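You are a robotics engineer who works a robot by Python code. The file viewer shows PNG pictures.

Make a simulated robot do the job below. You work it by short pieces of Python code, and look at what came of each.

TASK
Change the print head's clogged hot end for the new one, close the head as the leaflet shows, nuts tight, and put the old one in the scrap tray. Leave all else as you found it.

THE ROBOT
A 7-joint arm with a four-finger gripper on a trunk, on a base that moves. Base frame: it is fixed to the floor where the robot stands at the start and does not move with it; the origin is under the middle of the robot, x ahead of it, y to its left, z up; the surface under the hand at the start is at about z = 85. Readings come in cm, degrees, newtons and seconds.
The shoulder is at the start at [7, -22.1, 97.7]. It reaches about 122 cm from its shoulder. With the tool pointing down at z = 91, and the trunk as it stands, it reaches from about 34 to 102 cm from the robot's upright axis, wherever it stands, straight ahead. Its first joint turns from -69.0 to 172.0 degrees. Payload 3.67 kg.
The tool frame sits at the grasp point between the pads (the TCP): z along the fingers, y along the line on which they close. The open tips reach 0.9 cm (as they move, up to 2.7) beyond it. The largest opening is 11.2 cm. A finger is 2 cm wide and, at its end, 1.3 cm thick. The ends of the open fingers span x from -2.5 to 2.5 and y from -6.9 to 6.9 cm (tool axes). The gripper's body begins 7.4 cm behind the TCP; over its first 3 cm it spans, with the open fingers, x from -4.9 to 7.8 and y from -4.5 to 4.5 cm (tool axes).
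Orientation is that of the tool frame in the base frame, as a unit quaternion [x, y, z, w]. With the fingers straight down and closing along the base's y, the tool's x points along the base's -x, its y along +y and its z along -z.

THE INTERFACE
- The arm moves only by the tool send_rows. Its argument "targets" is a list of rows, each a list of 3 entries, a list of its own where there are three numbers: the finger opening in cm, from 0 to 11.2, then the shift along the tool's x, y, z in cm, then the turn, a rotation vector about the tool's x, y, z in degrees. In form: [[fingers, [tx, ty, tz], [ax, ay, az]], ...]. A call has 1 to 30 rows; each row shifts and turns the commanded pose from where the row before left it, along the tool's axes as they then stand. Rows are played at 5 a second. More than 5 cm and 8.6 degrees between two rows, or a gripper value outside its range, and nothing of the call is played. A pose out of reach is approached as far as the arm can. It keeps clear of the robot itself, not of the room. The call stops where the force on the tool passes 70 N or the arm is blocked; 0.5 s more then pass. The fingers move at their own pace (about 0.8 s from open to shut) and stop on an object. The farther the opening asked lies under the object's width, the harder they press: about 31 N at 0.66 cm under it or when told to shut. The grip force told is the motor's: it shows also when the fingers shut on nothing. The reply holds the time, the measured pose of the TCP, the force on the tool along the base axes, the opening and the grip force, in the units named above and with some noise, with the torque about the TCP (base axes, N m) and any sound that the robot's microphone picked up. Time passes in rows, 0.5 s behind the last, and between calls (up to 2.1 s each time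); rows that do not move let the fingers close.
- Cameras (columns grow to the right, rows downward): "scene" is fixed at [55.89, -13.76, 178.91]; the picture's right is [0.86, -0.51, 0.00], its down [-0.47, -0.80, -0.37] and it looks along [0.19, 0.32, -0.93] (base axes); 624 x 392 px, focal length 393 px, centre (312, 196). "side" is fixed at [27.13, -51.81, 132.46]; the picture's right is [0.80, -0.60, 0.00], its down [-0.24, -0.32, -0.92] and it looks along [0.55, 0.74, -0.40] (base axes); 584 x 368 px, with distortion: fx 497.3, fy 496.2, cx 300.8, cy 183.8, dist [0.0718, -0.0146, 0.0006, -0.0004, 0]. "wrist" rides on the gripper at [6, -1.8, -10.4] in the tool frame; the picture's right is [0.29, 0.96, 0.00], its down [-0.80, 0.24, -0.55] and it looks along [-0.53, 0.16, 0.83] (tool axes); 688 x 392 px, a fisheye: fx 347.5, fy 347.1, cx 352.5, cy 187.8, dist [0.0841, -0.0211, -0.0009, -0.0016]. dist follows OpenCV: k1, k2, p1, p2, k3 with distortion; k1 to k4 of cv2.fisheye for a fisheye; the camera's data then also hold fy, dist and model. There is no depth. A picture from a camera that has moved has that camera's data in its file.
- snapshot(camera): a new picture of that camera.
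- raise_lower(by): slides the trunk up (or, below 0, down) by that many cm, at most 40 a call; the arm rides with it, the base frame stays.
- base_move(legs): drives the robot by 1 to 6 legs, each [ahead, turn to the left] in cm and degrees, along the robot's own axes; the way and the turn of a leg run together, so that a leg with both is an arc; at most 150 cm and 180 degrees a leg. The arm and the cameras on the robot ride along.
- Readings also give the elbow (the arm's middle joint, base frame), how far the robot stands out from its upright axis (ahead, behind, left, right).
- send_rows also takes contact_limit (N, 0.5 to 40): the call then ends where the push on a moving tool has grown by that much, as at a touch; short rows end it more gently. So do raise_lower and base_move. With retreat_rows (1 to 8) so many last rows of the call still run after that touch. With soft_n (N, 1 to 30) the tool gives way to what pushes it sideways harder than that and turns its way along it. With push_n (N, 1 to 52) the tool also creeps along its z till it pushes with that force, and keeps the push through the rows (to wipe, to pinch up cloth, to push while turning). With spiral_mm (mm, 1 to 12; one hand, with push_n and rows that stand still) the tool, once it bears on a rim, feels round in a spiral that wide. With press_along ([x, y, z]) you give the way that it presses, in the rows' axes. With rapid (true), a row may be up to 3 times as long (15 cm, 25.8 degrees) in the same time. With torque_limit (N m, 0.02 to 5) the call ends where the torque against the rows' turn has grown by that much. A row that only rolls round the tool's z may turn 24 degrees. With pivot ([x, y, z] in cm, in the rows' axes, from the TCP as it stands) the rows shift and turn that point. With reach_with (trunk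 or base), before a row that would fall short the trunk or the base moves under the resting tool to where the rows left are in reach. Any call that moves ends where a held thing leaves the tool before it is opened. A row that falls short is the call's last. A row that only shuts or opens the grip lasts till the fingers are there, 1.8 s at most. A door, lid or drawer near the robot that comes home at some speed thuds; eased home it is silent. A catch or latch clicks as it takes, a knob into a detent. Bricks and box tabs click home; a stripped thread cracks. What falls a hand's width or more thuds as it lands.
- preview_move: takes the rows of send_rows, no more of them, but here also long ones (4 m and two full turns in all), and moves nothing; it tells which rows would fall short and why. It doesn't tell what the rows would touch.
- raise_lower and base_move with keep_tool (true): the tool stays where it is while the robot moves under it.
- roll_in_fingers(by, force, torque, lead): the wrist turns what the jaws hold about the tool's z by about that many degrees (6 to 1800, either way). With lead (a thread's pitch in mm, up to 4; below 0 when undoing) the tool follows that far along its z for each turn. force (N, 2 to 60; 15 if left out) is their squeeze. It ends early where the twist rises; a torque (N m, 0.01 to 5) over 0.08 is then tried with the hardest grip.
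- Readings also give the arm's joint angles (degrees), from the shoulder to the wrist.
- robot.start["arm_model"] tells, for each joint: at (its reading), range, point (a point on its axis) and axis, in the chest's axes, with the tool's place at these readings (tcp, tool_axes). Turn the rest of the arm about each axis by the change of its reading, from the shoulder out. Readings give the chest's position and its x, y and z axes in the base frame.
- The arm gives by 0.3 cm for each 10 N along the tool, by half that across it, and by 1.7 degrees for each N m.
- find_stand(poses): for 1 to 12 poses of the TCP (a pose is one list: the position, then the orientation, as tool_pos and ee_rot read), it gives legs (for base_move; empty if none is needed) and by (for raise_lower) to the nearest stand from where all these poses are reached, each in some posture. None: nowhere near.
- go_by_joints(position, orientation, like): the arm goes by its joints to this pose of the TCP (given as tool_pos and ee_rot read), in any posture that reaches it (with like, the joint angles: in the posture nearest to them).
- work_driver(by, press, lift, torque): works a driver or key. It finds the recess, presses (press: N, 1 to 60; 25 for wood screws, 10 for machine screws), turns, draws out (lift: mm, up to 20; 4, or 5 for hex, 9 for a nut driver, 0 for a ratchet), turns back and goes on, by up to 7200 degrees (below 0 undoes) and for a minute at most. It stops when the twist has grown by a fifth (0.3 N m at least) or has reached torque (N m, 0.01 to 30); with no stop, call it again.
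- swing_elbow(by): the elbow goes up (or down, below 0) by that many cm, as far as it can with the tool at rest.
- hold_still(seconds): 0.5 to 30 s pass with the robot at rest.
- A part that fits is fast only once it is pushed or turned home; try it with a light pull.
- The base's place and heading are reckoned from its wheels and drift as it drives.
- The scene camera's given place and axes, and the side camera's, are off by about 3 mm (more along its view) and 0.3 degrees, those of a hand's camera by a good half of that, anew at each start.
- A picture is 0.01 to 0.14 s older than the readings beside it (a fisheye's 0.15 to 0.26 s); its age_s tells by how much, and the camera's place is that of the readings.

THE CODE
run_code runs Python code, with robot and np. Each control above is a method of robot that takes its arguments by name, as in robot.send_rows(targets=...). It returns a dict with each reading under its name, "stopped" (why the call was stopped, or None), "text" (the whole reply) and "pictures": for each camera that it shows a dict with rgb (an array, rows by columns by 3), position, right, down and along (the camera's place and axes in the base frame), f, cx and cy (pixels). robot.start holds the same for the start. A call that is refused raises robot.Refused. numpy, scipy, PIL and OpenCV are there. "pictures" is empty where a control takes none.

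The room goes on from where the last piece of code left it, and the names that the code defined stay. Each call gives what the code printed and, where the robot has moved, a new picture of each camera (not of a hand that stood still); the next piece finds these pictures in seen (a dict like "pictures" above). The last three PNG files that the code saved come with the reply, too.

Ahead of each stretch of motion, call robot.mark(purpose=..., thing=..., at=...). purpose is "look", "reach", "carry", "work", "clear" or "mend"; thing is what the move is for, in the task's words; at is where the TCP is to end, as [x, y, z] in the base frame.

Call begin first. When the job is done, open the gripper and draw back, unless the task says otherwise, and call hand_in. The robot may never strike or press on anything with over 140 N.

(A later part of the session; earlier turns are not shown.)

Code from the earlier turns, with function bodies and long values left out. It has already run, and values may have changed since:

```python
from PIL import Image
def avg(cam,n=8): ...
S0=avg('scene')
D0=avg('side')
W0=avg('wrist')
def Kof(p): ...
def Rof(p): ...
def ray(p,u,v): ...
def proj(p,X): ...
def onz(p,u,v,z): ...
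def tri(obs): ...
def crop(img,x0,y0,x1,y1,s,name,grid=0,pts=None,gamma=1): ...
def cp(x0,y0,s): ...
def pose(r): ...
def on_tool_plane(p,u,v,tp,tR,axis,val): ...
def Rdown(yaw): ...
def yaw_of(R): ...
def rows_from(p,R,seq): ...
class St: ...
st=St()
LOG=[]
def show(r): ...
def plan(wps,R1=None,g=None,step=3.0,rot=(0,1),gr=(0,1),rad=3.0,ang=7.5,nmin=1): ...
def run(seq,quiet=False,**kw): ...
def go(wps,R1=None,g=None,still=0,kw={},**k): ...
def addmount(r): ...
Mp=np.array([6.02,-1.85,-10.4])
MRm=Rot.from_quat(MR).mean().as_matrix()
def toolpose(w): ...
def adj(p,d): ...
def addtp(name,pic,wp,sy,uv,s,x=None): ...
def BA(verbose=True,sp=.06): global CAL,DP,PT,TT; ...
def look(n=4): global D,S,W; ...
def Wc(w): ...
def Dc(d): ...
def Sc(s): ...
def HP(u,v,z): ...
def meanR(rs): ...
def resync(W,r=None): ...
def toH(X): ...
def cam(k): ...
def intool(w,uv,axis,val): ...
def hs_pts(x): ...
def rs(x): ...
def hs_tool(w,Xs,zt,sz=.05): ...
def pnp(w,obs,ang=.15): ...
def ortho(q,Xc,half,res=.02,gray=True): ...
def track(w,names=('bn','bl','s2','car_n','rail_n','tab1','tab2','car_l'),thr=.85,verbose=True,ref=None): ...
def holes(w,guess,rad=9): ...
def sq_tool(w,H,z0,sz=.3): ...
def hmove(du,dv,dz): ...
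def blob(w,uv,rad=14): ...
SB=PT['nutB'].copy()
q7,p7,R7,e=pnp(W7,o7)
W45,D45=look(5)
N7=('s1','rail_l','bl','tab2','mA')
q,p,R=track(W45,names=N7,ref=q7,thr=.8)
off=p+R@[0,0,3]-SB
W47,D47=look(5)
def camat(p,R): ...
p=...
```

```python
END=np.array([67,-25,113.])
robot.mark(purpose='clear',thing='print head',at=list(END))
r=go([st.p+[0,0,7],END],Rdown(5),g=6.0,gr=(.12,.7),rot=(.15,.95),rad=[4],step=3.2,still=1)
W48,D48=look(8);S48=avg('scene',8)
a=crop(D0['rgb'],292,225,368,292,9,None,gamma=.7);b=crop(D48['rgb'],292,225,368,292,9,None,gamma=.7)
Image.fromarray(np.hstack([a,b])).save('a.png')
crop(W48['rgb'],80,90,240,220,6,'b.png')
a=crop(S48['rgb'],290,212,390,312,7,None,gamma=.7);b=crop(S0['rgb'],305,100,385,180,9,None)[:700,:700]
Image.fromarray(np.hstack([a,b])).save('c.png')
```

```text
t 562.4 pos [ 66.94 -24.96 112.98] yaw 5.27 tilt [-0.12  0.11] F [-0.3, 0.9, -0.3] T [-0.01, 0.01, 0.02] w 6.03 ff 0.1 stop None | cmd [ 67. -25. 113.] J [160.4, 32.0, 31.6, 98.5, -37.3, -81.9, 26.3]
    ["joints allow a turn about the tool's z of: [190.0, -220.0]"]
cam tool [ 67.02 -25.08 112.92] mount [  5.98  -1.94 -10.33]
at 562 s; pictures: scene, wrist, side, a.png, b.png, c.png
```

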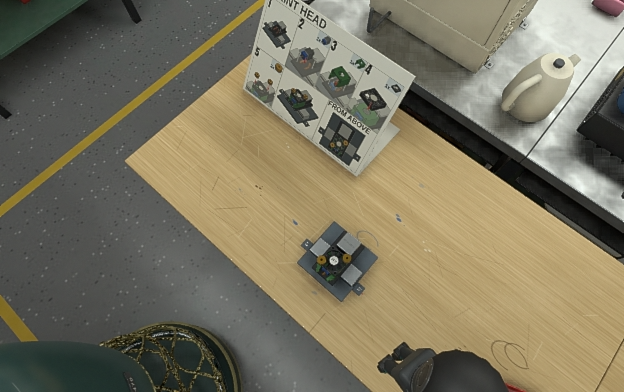

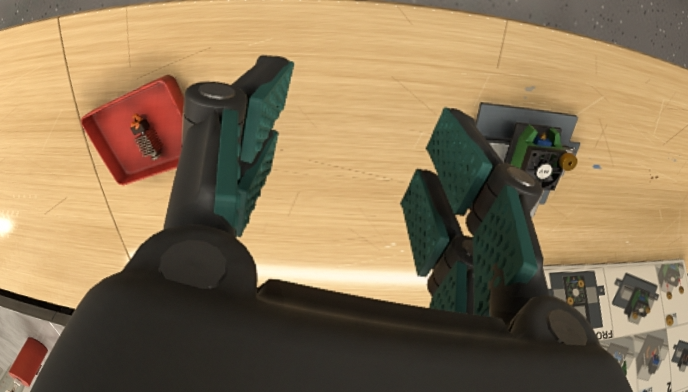

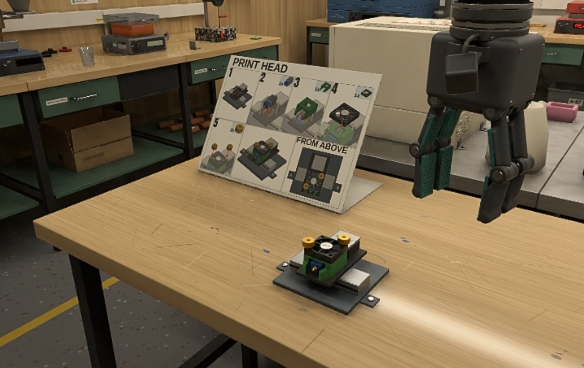

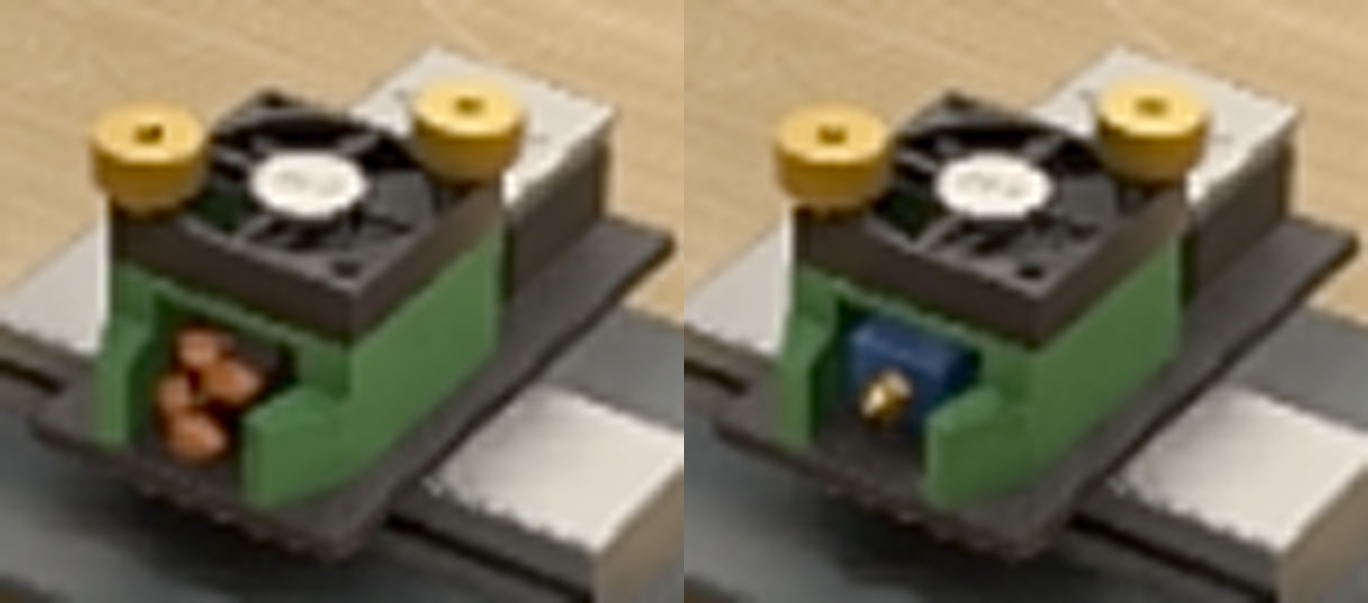

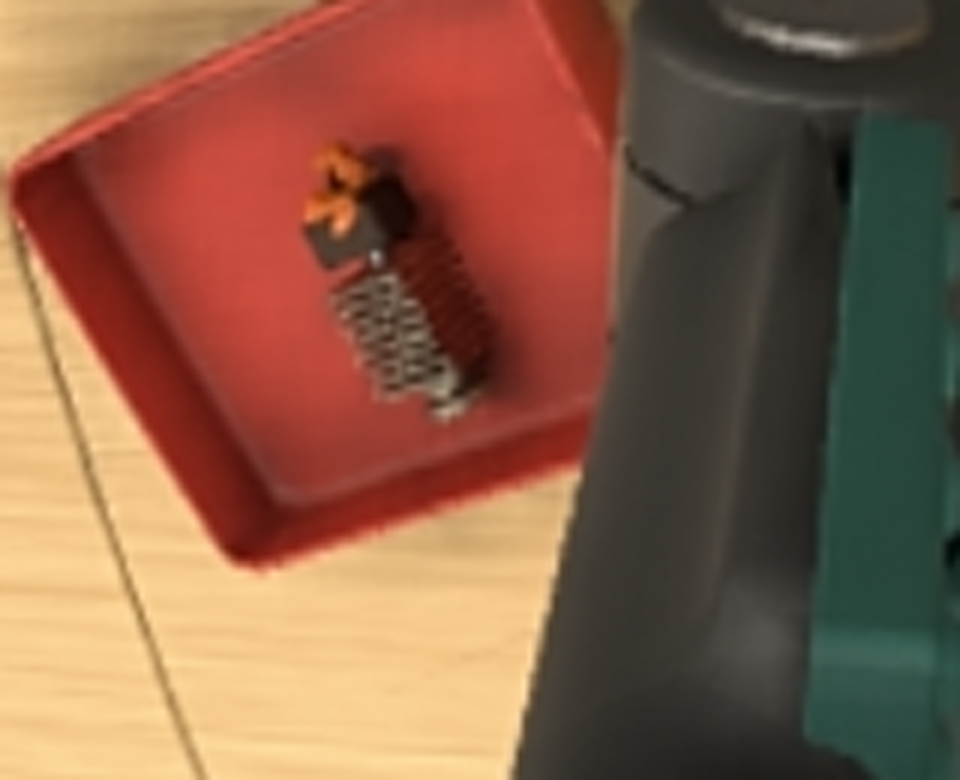

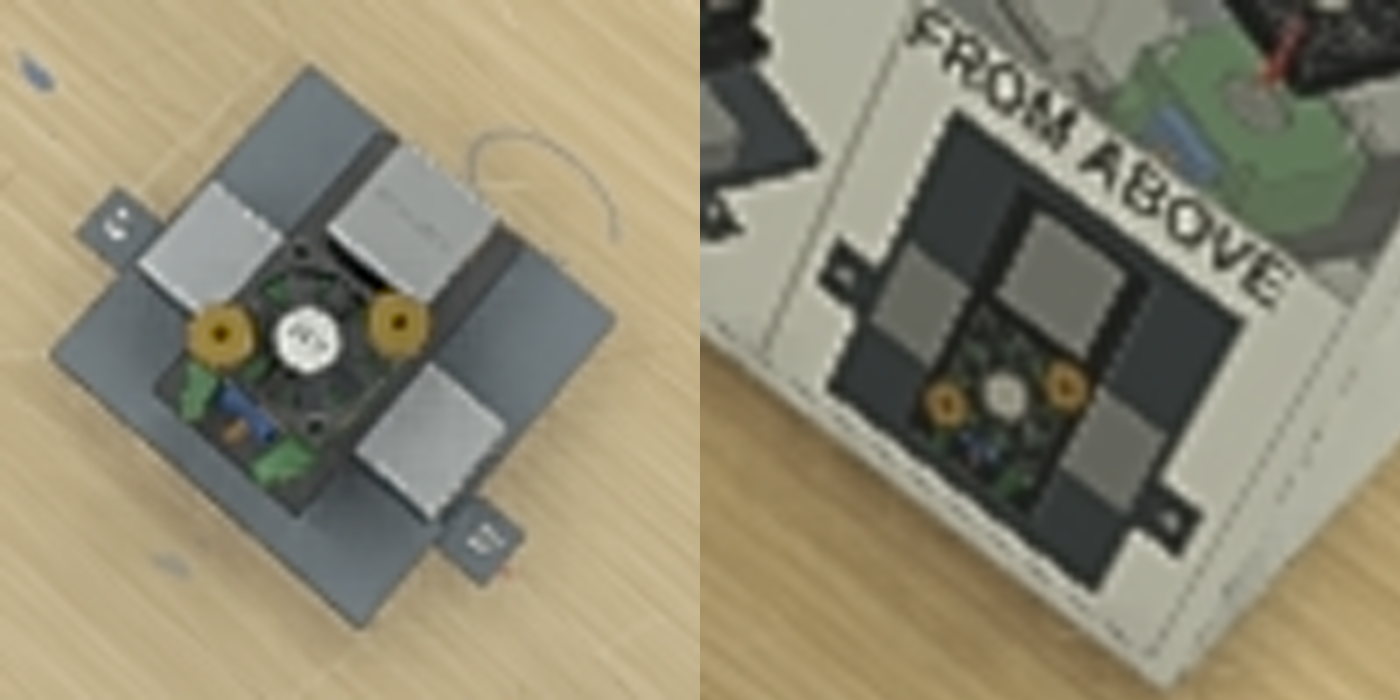

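Request:
hand_in()

```text
Handed in.
```

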